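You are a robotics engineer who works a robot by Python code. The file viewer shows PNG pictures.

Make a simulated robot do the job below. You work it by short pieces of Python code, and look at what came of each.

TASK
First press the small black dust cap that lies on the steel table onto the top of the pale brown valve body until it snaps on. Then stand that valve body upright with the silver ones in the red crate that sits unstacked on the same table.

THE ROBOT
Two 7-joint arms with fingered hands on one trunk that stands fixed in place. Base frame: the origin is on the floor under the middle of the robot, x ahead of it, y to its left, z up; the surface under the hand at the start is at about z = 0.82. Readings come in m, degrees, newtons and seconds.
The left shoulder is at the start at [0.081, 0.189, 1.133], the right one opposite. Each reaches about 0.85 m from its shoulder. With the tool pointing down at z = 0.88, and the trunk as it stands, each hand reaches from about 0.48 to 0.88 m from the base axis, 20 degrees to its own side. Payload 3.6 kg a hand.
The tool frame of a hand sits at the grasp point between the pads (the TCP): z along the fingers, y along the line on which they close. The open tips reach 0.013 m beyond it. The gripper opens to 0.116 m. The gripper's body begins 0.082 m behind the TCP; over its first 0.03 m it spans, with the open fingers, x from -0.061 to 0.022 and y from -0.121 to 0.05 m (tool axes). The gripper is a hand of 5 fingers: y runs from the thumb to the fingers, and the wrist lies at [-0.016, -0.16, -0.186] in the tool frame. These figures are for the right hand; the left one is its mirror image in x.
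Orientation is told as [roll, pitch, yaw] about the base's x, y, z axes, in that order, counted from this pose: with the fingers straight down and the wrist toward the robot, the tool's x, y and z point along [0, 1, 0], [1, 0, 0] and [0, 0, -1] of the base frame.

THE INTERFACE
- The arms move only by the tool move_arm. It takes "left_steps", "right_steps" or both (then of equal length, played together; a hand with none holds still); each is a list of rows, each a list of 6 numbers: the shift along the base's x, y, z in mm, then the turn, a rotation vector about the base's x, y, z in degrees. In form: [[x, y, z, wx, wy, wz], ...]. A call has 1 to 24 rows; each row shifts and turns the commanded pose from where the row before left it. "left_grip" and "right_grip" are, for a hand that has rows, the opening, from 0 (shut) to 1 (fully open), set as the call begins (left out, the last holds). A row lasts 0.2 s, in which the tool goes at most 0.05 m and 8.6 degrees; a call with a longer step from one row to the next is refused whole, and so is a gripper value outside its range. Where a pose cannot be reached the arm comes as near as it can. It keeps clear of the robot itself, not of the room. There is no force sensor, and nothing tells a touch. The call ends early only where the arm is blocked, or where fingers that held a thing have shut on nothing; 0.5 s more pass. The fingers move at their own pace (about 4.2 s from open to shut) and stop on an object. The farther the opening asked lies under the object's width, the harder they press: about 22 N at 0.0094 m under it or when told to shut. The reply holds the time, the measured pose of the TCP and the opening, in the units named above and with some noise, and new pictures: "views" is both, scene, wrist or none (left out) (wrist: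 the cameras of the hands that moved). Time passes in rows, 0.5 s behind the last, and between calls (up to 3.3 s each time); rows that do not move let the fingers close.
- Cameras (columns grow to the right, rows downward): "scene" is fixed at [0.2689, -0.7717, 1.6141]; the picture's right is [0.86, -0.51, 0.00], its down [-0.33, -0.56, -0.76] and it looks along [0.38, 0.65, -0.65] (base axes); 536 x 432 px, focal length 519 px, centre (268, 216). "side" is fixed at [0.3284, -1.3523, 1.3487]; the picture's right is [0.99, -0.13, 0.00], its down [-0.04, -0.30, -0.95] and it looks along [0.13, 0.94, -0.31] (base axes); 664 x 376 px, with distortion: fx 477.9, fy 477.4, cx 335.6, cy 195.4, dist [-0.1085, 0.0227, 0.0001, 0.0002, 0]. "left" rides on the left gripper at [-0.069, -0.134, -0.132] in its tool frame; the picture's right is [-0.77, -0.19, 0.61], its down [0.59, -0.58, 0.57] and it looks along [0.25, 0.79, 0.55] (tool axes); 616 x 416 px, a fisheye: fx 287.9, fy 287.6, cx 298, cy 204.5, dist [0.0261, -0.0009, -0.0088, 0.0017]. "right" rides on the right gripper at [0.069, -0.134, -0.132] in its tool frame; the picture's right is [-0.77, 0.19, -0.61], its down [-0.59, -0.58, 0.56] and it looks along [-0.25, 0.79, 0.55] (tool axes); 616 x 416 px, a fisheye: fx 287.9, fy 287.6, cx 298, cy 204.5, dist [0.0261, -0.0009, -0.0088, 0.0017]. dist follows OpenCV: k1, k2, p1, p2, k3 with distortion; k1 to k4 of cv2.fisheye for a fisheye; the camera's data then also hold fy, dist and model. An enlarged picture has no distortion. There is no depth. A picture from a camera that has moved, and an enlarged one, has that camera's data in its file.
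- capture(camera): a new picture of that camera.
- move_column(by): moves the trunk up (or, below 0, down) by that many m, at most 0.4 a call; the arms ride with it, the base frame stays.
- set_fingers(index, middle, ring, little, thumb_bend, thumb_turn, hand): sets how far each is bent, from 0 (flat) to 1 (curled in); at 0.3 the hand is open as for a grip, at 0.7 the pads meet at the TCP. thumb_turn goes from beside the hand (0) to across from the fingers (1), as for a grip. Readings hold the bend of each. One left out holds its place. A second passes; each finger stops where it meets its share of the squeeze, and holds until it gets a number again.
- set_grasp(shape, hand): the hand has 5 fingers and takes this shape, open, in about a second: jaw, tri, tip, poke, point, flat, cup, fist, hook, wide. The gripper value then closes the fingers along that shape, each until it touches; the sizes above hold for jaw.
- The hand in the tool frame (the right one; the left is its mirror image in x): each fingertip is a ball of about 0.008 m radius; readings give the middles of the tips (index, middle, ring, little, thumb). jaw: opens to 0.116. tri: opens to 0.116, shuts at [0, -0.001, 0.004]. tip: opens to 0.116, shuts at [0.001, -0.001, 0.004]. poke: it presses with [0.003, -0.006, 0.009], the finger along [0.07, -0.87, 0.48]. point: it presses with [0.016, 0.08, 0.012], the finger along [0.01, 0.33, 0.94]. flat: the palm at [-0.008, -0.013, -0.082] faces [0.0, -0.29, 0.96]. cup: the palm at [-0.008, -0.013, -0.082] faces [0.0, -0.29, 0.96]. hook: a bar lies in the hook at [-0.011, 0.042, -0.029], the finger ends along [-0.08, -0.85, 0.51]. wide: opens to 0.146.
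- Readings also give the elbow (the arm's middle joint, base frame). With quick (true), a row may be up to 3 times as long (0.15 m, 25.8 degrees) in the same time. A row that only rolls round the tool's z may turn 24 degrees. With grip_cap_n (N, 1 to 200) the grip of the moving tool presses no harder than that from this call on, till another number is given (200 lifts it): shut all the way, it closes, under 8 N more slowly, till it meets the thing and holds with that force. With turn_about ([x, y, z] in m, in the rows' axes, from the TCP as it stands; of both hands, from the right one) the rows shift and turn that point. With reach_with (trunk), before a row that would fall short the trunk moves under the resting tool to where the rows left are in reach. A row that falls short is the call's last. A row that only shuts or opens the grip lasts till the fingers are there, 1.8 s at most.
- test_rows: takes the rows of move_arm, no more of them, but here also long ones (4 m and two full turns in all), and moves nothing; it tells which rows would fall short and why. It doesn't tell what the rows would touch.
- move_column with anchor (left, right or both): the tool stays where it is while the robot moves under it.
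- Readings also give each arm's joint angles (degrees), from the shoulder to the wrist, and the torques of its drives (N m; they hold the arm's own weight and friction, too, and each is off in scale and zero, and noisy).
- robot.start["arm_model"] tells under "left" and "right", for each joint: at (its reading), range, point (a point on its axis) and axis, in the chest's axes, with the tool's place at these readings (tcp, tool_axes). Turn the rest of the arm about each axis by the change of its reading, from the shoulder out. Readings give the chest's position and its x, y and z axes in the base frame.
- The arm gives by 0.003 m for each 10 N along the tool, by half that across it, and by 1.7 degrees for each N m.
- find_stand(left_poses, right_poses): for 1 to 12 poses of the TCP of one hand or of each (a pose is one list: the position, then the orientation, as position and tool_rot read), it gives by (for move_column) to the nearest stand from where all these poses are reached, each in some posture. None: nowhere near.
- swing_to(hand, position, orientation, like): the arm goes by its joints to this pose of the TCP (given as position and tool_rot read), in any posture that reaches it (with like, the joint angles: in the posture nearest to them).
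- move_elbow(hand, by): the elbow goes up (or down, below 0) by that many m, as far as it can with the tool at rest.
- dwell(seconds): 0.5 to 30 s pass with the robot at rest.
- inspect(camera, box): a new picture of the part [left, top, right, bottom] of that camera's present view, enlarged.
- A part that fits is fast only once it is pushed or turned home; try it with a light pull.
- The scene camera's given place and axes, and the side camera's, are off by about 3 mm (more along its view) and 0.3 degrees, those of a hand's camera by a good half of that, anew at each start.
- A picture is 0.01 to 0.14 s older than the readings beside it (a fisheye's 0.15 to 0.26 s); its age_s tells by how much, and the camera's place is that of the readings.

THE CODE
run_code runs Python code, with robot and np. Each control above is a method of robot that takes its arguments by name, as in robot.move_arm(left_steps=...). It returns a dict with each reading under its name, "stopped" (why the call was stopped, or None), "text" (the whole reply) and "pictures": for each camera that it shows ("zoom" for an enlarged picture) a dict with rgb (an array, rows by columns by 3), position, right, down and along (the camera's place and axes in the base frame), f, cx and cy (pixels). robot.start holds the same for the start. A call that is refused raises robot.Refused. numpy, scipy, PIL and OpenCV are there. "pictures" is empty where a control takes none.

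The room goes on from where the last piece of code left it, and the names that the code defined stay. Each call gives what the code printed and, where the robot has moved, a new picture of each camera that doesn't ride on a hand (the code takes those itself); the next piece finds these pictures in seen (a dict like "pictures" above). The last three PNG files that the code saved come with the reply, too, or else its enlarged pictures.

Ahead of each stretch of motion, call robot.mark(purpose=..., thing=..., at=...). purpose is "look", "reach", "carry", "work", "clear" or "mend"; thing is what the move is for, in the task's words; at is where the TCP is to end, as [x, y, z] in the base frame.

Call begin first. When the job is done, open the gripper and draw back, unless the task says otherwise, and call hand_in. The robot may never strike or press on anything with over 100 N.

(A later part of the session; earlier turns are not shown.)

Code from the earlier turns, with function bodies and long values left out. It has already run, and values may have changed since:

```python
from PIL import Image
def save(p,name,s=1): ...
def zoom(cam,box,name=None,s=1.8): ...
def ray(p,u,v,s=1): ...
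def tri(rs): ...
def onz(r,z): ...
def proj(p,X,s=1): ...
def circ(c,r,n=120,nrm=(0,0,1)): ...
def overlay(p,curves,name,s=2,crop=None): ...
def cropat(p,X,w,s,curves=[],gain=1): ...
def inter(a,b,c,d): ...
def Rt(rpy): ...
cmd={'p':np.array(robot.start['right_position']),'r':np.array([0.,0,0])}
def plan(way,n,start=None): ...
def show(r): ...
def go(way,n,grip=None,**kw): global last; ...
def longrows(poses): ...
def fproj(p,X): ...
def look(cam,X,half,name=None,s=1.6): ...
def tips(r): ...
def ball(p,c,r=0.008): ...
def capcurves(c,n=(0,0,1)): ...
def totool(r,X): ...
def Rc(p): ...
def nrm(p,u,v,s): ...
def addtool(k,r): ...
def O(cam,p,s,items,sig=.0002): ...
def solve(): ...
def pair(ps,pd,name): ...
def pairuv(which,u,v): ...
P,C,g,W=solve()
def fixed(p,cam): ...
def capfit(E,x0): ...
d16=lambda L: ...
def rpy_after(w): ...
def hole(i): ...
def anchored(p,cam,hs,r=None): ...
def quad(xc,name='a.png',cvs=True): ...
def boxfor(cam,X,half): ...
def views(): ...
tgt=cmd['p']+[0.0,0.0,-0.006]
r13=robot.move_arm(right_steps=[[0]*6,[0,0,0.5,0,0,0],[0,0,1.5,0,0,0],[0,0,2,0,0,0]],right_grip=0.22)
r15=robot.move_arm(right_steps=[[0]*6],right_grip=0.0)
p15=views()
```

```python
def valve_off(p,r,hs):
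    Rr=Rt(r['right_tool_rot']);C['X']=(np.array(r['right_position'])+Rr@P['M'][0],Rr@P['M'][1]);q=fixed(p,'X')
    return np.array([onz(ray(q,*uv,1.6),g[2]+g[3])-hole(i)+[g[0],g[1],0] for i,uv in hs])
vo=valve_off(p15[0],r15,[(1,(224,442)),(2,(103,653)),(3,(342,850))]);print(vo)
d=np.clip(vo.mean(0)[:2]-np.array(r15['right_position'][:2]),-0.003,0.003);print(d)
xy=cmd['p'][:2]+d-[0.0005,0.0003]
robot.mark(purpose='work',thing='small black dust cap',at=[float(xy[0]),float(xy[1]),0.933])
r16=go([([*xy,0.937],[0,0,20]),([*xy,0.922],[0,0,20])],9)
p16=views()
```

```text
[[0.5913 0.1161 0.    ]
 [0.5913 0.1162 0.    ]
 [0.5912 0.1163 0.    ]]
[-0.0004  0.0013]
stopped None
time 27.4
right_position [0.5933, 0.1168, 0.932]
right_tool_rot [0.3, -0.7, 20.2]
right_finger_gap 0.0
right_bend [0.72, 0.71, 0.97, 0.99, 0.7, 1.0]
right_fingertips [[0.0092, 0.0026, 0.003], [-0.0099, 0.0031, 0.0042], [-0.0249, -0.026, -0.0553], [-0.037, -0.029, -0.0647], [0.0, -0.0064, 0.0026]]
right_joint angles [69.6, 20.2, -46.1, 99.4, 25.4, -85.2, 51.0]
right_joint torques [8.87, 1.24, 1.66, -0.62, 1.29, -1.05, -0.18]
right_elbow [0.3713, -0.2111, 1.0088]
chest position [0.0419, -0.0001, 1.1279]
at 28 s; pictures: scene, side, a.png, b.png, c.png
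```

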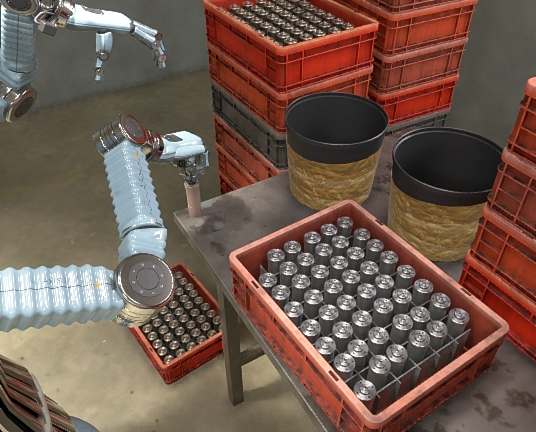

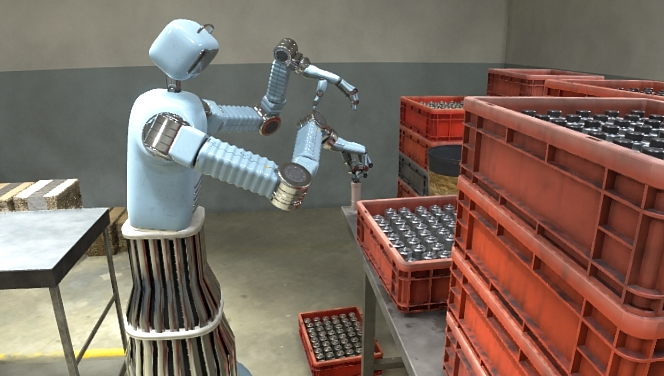

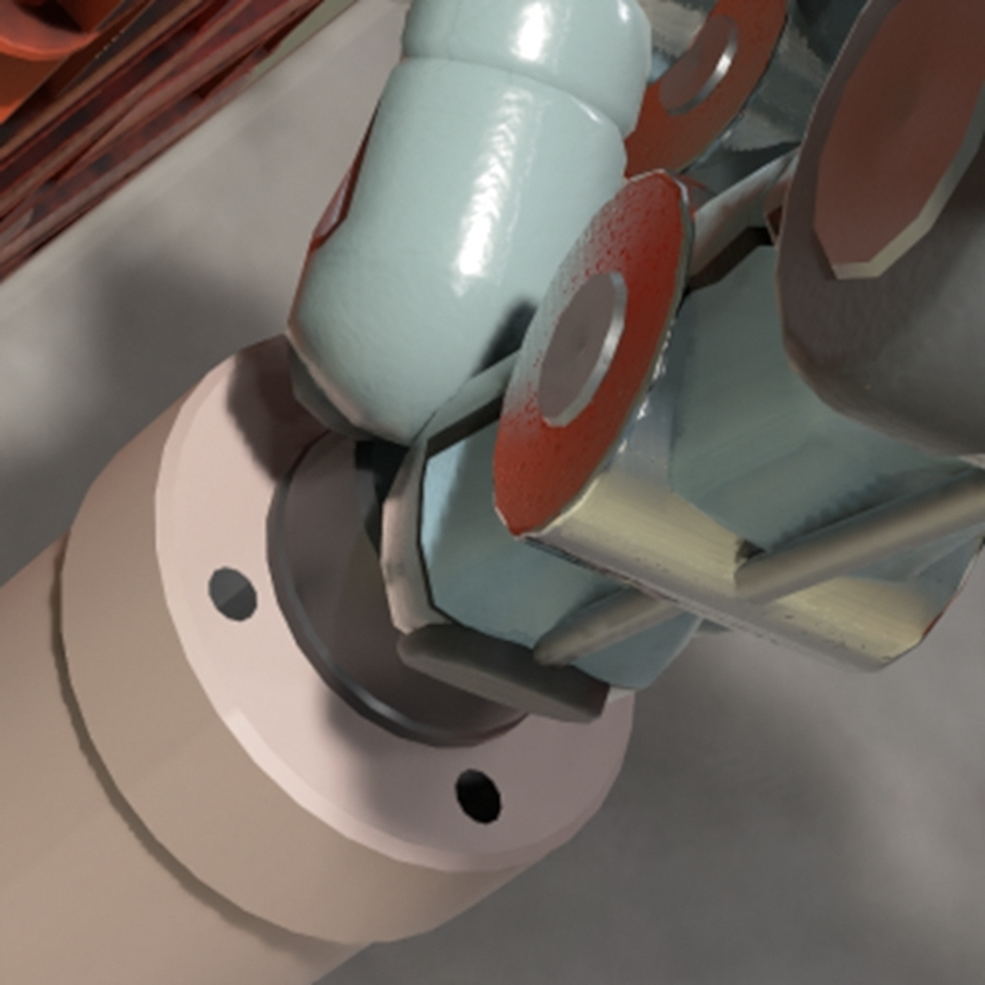

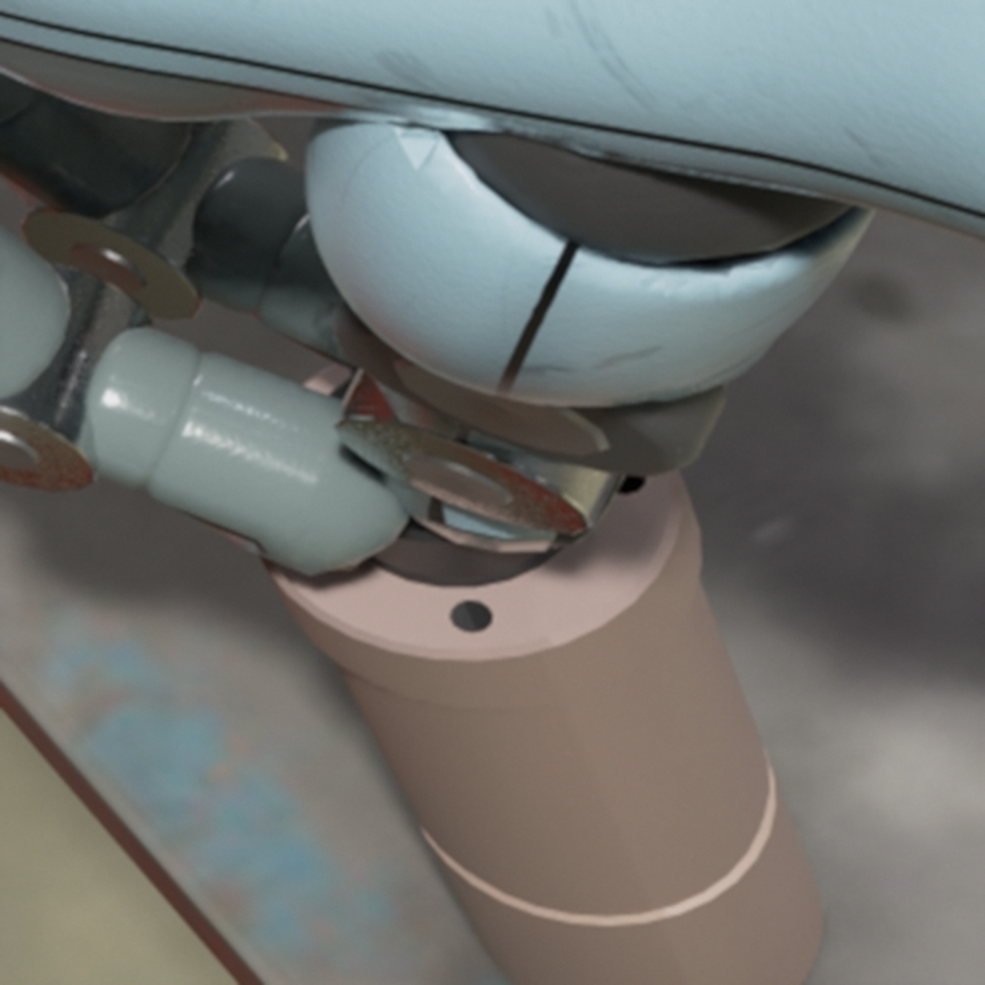

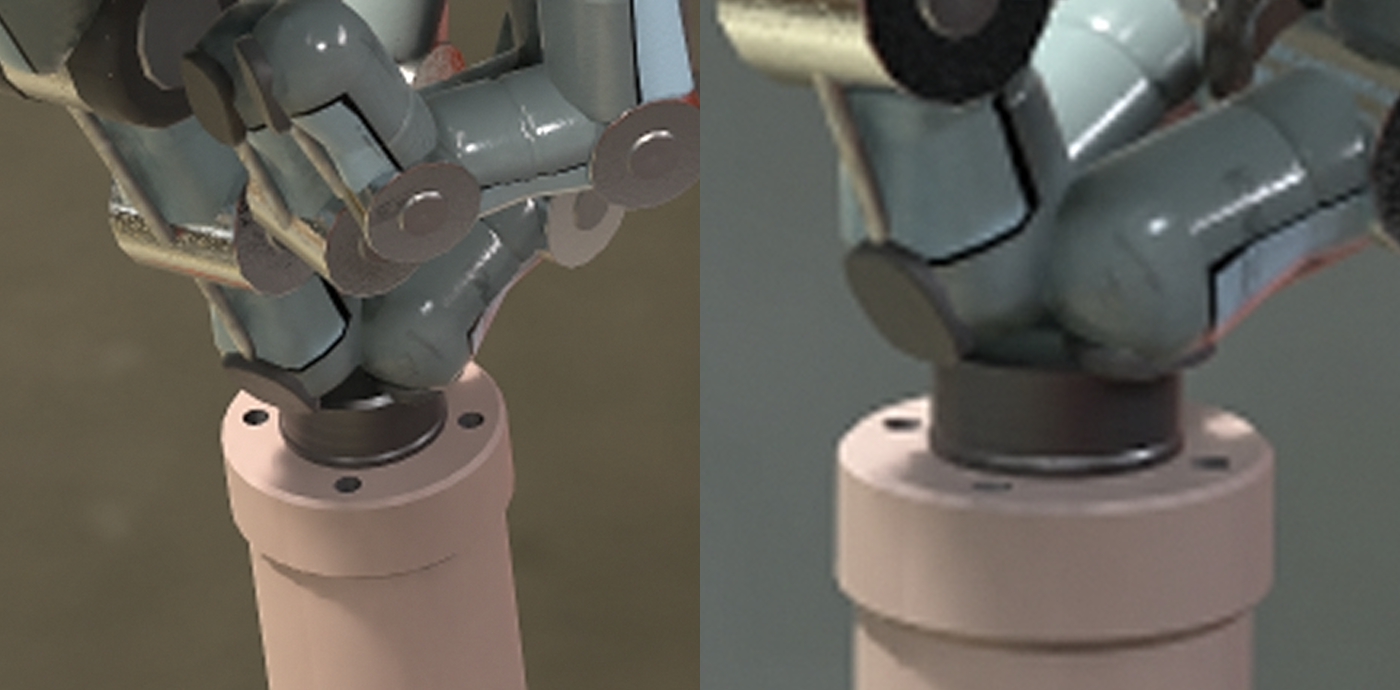

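```python
robot.mark(purpose='work',thing='small black dust cap',at=[0.5925,0.116,0.924])
r17=go([([0.5912,0.1164,0.938],[0,0,20])],4)
r18=robot.move_arm(right_steps=[[0]*6],right_grip=0.24);show(r18)
p18=views();Image.open('c.png').save('d.png')
r19=go([([0.5915,0.1160,0.9235],[0,0,20])],4)
p19=views();Image.open('d.png').save('d2.png')
```

```text
stopped None
time 28.9
right_position [0.5923, 0.1157, 0.9395]
right_tool_rot [0.2, 0.0, 20.1]
right_finger_gap 0.0
right_bend [0.71, 0.71, 0.98, 0.99, 0.7, 1.0]
right_fingertips [[0.0098, 0.0045, 0.0046], [-0.009, 0.004, 0.0047], [-0.0267, -0.0266, -0.0583], [-0.0363, -0.0291, -0.0665], [0.0, -0.0064, 0.0026]]
right_joint angles [71.1, 20.8, -46.1, 99.4, 27.2, -86.2, 51.3]
right_joint torques [18.05, 1.52, 7.9, 2.3, -0.76, 0.76, -0.02]
right_elbow [0.3681, -0.2128, 1.0144]
chest position [0.0428, -0.0002, 1.128]
stopped None
time 30.4
right_position [0.5923, 0.1158, 0.9396]
right_tool_rot [0.2, 0.0, 20.1]
right_finger_gap 0.0283
right_bend [0.6, 0.6, 0.95, 0.96, 0.6, 1.0]
right_fingertips [[0.0088, 0.0222, 0.005], [-0.0095, 0.0221, 0.0046], [-0.026, -0.0254, -0.0509], [-0.0374, -0.0299, -0.0599], [0.0006, -0.0234, 0.0041]]
right_joint angles [71.1, 20.8, -46.1, 99.4, 27.2, -86.2, 51.3]
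right_joint torques [17.55, 2.19, 8.06, 2.6, -0.82, 0.81, 0.03]
right_elbow [0.3681, -0.2128, 1.0144]
chest position [0.0428, -0.0002, 1.128]
stopped None
time 31.5
right_position [0.5927, 0.1148, 0.9247]
right_tool_rot [0.2, 0.0, 20.1]
right_finger_gap 0.0277
right_bend [0.6, 0.6, 0.95, 0.96, 0.6, 1.0]
right_fingertips [[0.0088, 0.0222, 0.005], [-0.0095, 0.0221, 0.0046], [-0.026, -0.0254, -0.0509], [-0.0374, -0.0299, -0.0599], [0.0006, -0.0234, 0.0041]]
right_joint angles [69.6, 20.7, -47.0, 99.1, 25.9, -84.7, 51.4]
right_joint torques [17.39, 1.45, 7.85, 2.58, -0.87, 0.84, 0.03]
right_elbow [0.3678, -0.2131, 1.008]
chest position [0.0429, -0.0002, 1.128]
at 32 s; pictures: scene, side, b.png, c.png, d2.png
```

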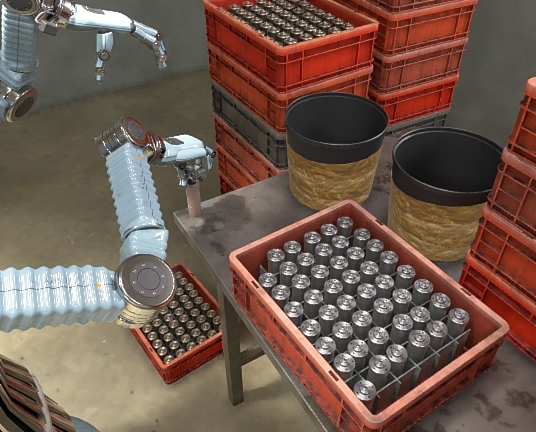

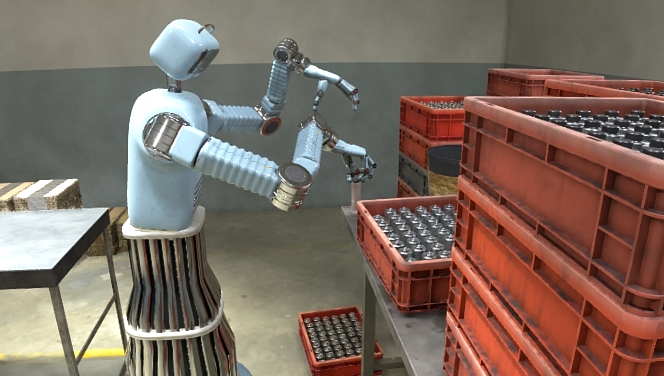

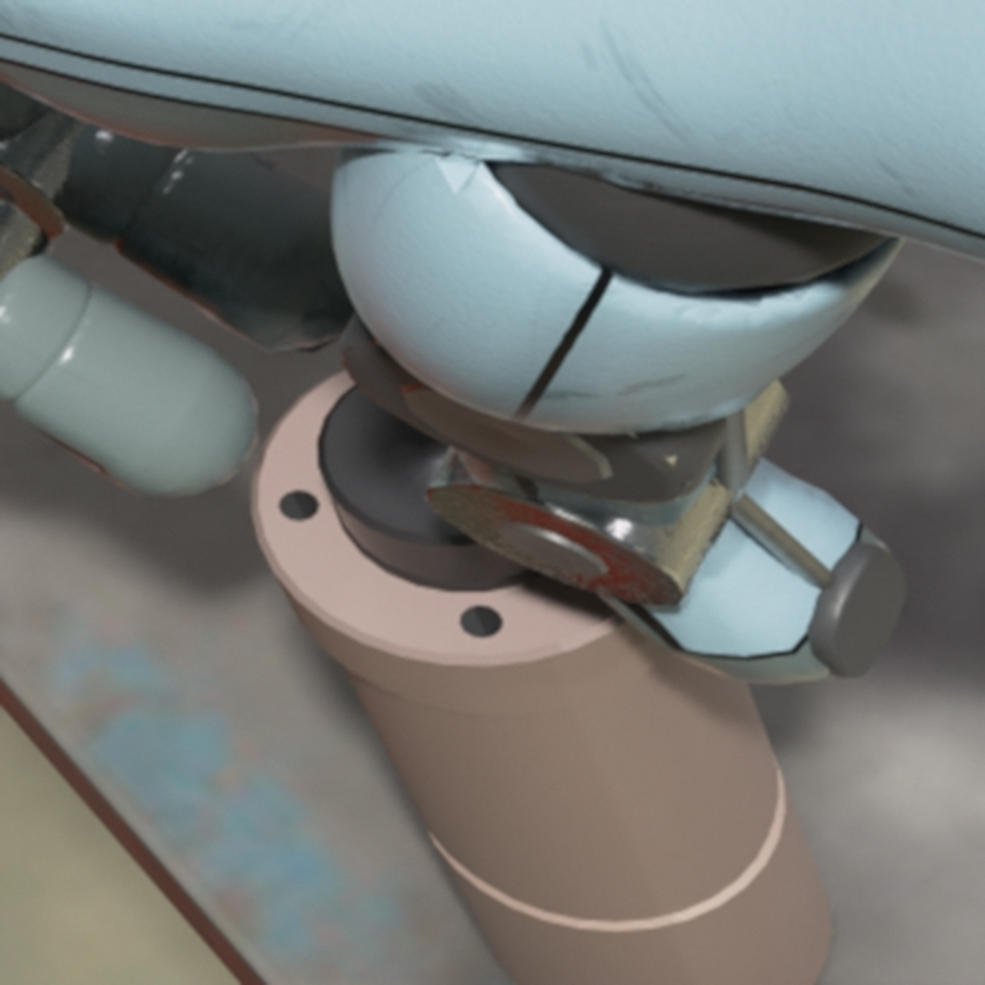

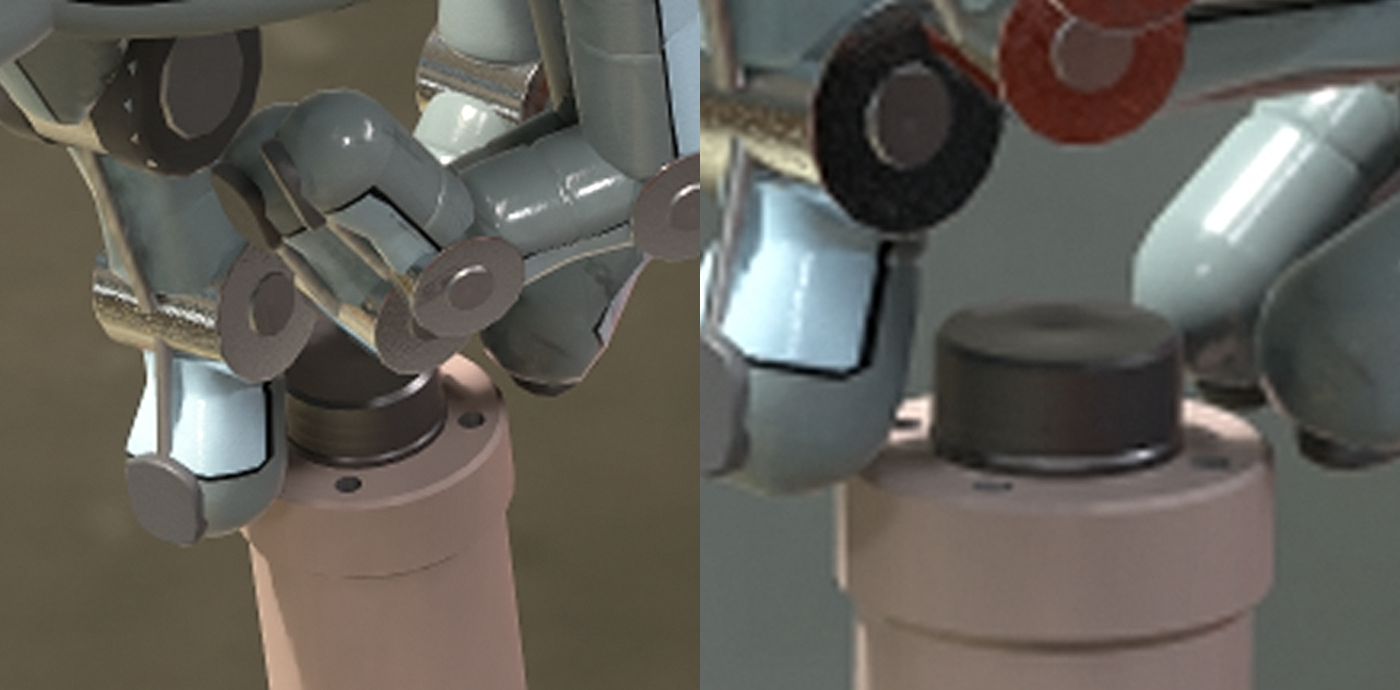

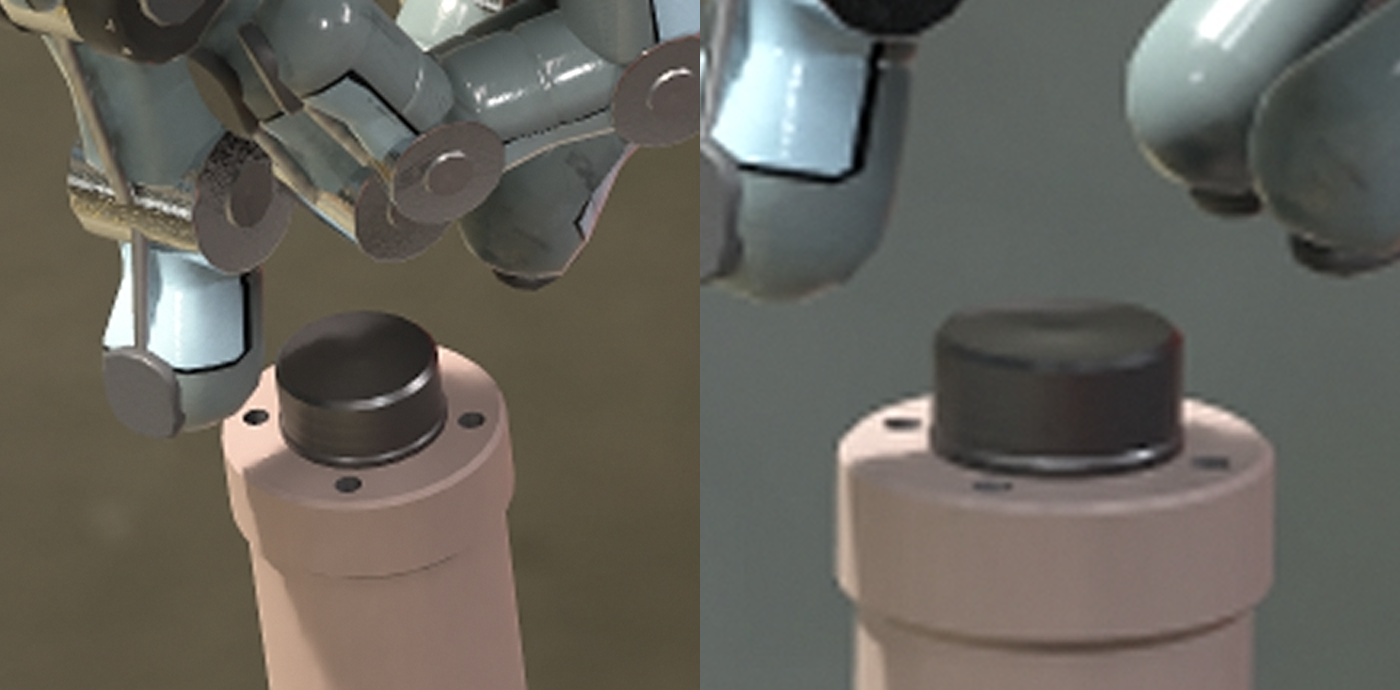

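```python
robot.mark(purpose='work',thing='small black dust cap',at=[0.5925,0.116,0.924])
r20=go([([0.5915,0.1166,0.9230],[0,0,20])],4,grip=0.0,grip_cap_n=7)
p20=views()
f20=zoom('side',[335,160,380,212],'d.png',2.2)
```

```text
stopped None
time 33.3
right_position [0.5932, 0.1164, 0.923]
right_tool_rot [0.2, -0.1, 20.1]
right_finger_gap 0.0163
right_bend [0.64, 0.63, 1.0, 1.0, 0.65, 1.0]
right_fingertips [[0.0095, 0.0162, 0.0044], [-0.0091, 0.0199, 0.0041], [-0.0261, -0.0276, -0.0617], [-0.0376, -0.0268, -0.0699], [0.0002, -0.0179, 0.0042]]
right_joint angles [69.6, 20.6, -47.1, 99.1, 25.7, -84.6, 51.5]
right_joint torques [17.39, 1.23, 7.37, 2.82, -0.43, 0.56, 0.02]
right_elbow [0.3715, -0.2104, 1.0052]
chest position [0.0429, -0.0002, 1.128]
at 33 s; pictures: scene, side, b.png, c.png, d.png
```

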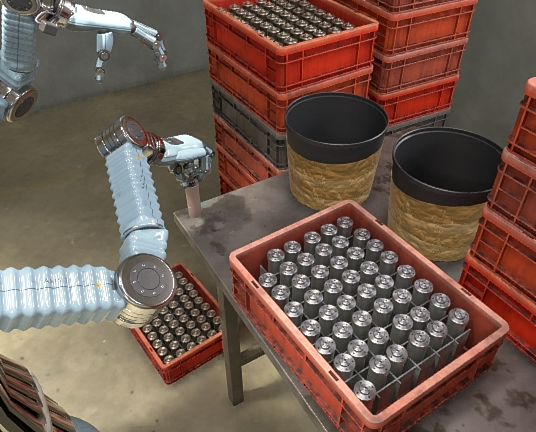

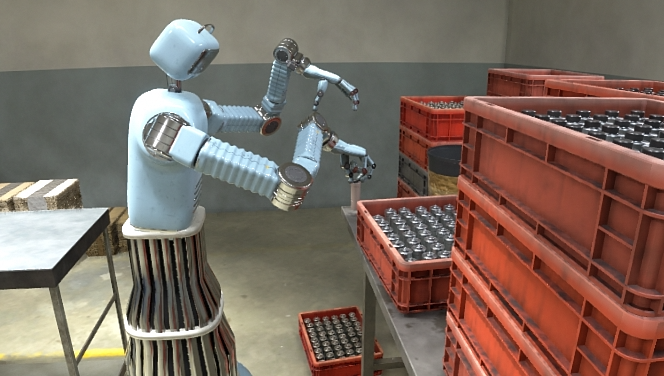

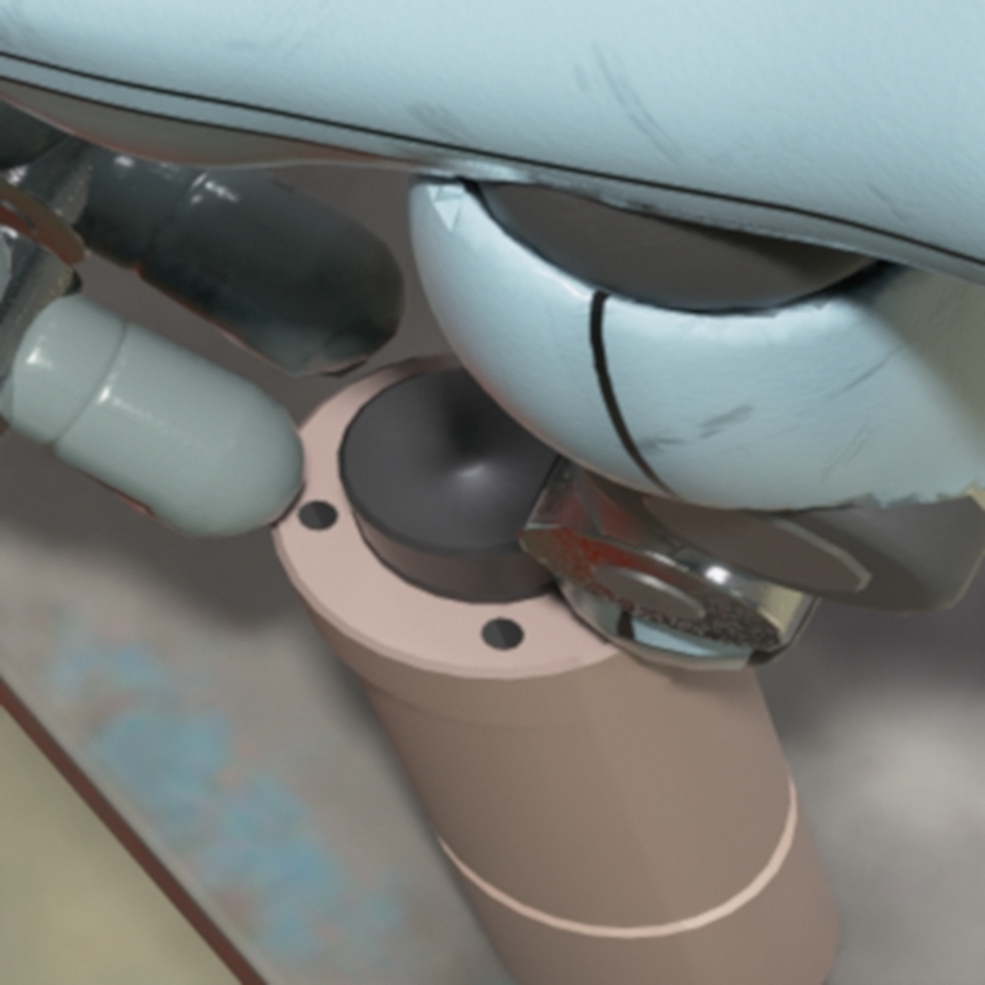

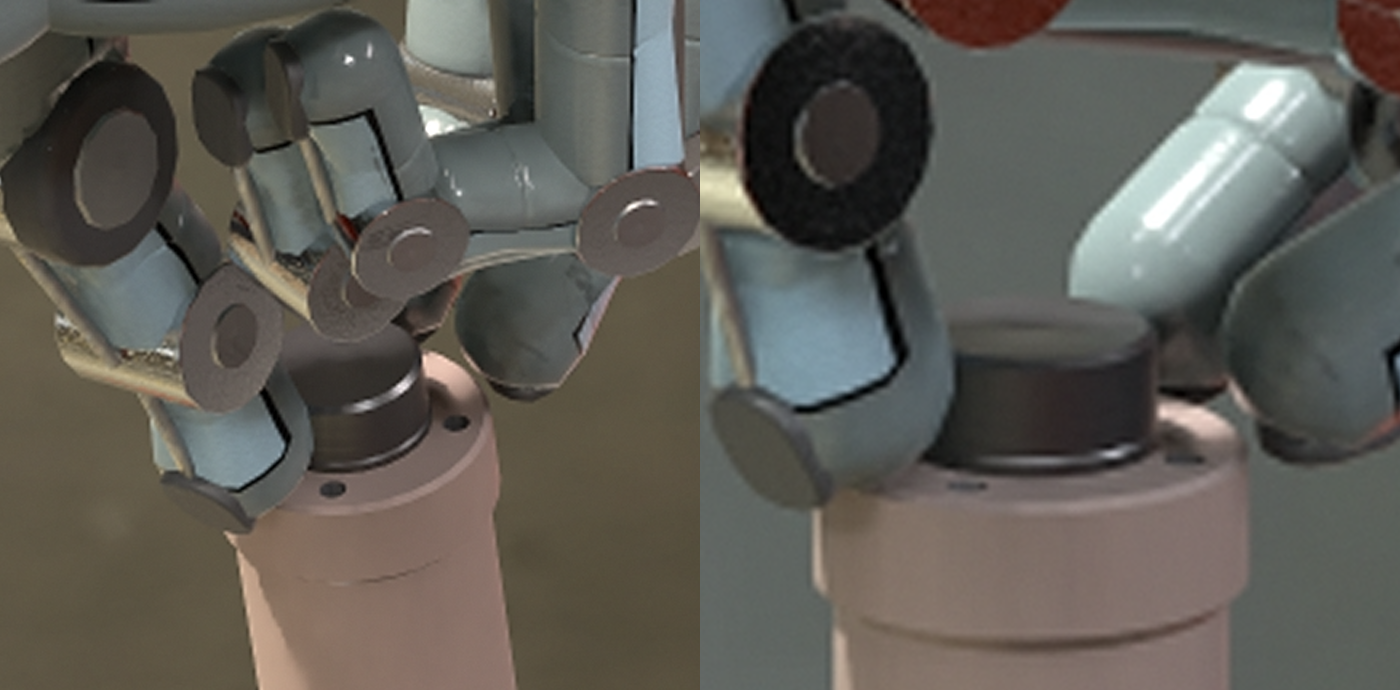

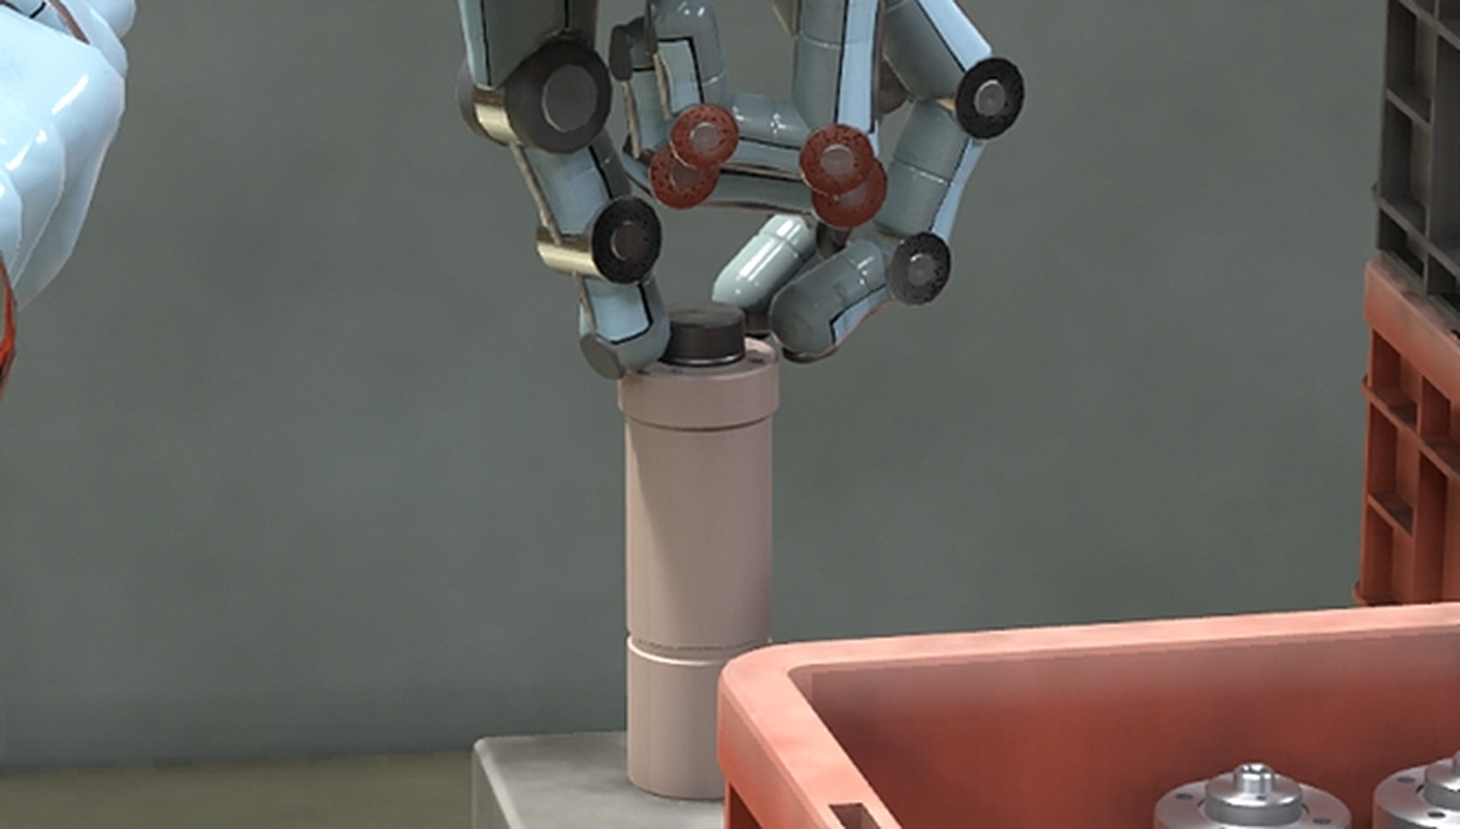

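```python
r21=go([([0.5912,0.1164,0.9236],[0,0,20])],5,grip=0.0,grip_cap_n=10)
p21=views()
f21=zoom('side',[335,160,380,212],'d.png',2.2)
```

```text
stopped None
time 34.8
right_position [0.5927, 0.1156, 0.9244]
right_tool_rot [0.2, 0.0, 20.1]
right_finger_gap 0.0149
right_bend [0.64, 0.63, 1.0, 1.0, 0.64, 1.0]
right_fingertips [[0.0085, 0.0168, 0.0045], [-0.0093, 0.0184, 0.0041], [-0.0261, -0.0251, -0.0644], [-0.0377, -0.0266, -0.0719], [0.0, -0.0182, 0.005]]
right_joint angles [69.6, 20.7, -47.0, 99.1, 25.9, -84.7, 51.4]
right_joint torques [17.24, 1.49, 7.61, 2.54, -0.65, 0.6, 0.02]
right_elbow [0.3715, -0.2104, 1.0052]
chest position [0.0428, -0.0002, 1.128]
at 35 s; pictures: scene, side, b.png, c.png, d.png
```

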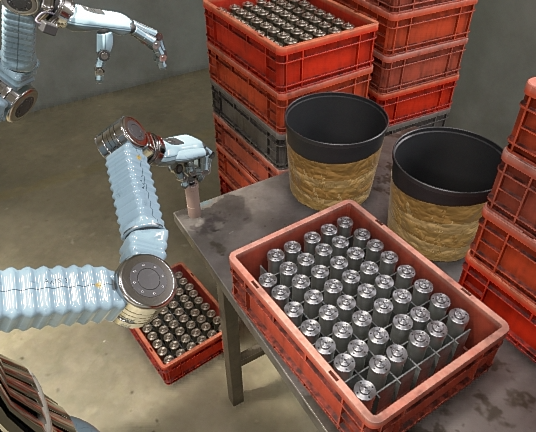

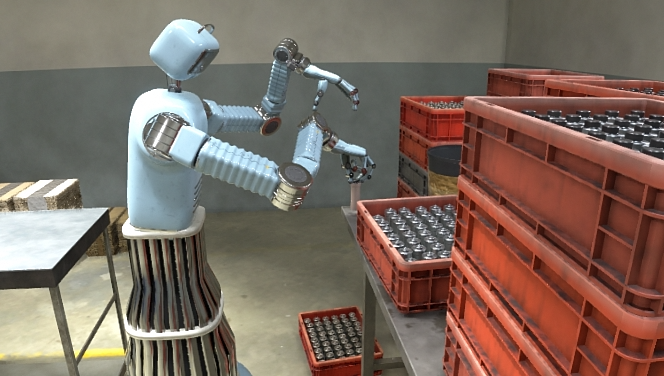

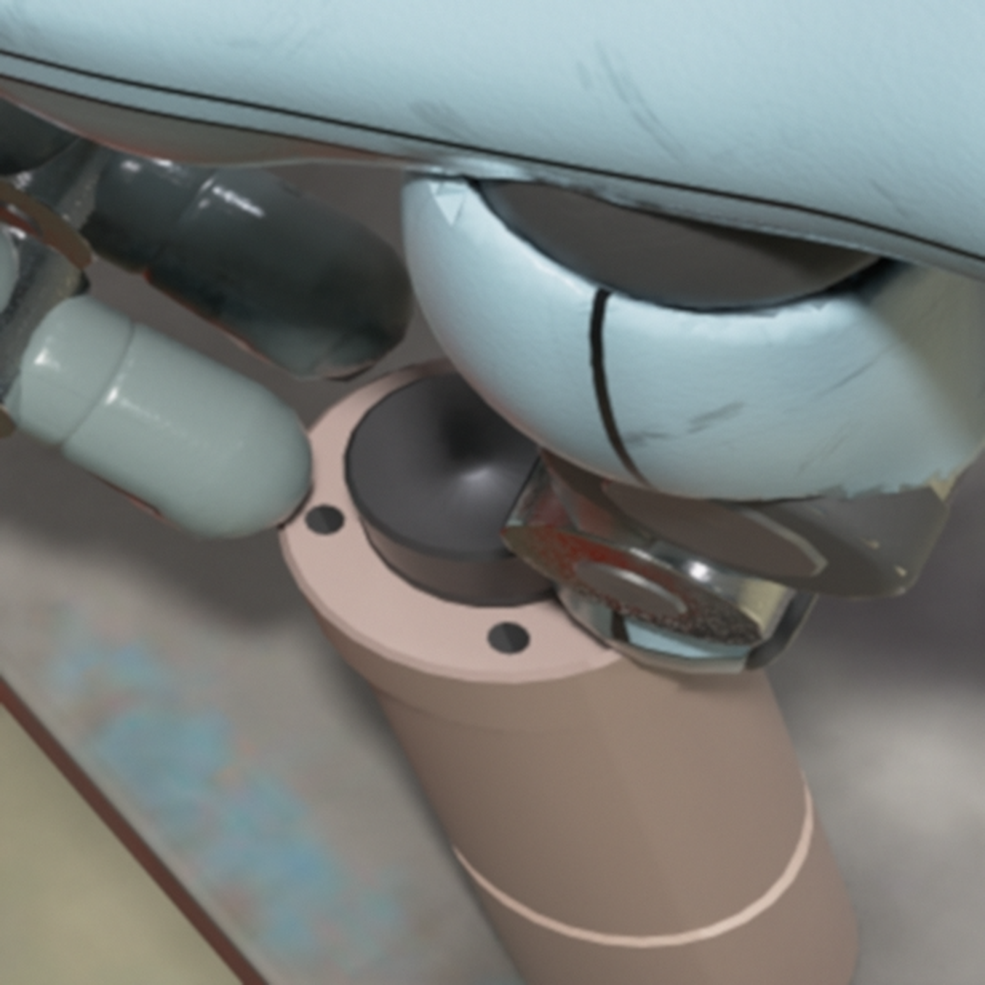

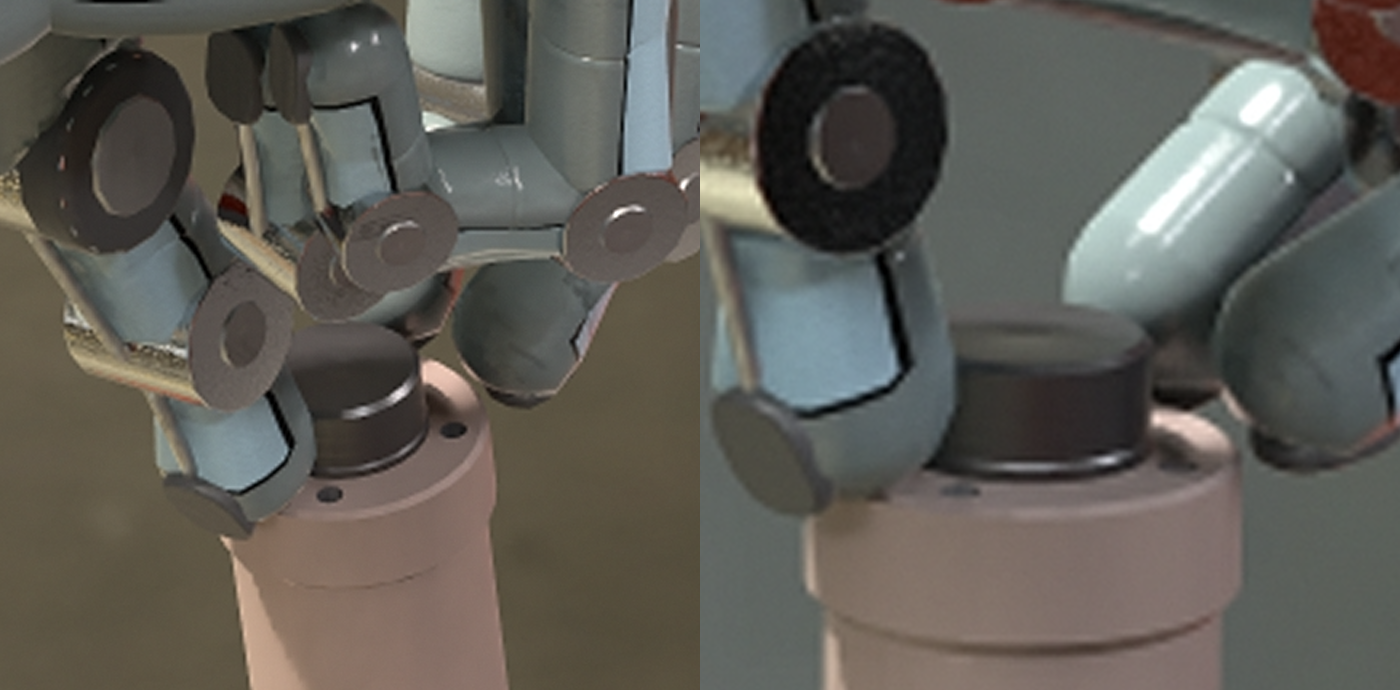

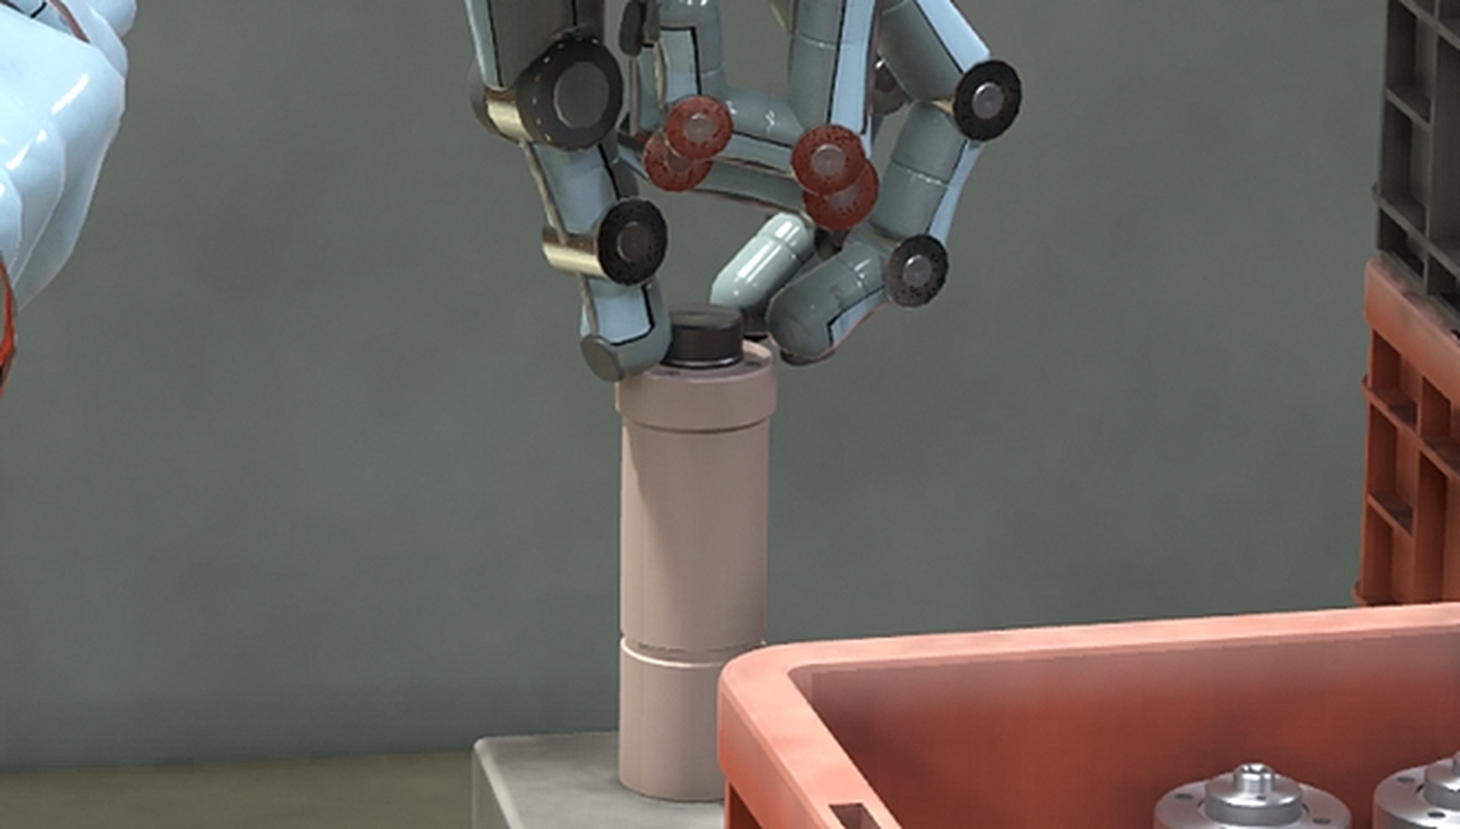

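```python
robot.mark(purpose='mend',thing='small black dust cap',at=[0.592,0.116,0.926])
r22=robot.set_fingers(index=0.61,middle=0.61,hand='right');show(r22)
r23=go([([0.5905,0.1160,0.9258],[0,-1.5,20])],2)
p23=views()
f23=zoom('side',[335,160,380,212],'d.png',2.2)
```

```text
stopped None
time 35.8
right_position [0.5923, 0.1157, 0.9247]
right_tool_rot [0.2, 0.0, 20.1]
right_finger_gap 0.0247
right_bend [0.61, 0.62, 1.0, 1.0, 0.61, 1.0]
right_fingertips [[0.0098, 0.0192, 0.004], [-0.009, 0.0204, 0.0034], [-0.0261, -0.0251, -0.0644], [-0.0377, -0.0266, -0.0719], [-0.0001, -0.018, 0.0036]]
right_joint angles [69.6, 20.7, -47.0, 99.1, 25.9, -84.8, 51.4]
right_joint torques [16.49, 2.08, 7.69, 2.54, -0.91, 0.74, 0.01]
right_elbow [0.3715, -0.2104, 1.0052]
chest position [0.0426, -0.0003, 1.128]
stopped None
time 36.7
right_position [0.5917, 0.1146, 0.9272]
right_tool_rot [-0.1, -1.3, 20.1]
right_finger_gap 0.0241
right_bend [0.61, 0.62, 1.0, 1.0, 0.61, 1.0]
right_fingertips [[0.0095, 0.0198, 0.004], [-0.009, 0.0204, 0.0034], [-0.0261, -0.0251, -0.0644], [-0.0377, -0.0266, -0.0719], [0.0001, -0.018, 0.005]]
right_joint angles [69.2, 21.0, -47.3, 100.5, 24.6, -84.8, 52.0]
right_joint torques [17.22, 1.45, 8.05, 2.35, -0.99, 0.87, 0.01]
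right_elbow [0.3691, -0.2143, 1.0066]
chest position [0.0428, -0.0002, 1.128]
at 37 s; pictures: scene, side, b.png, c.png, d.png
```

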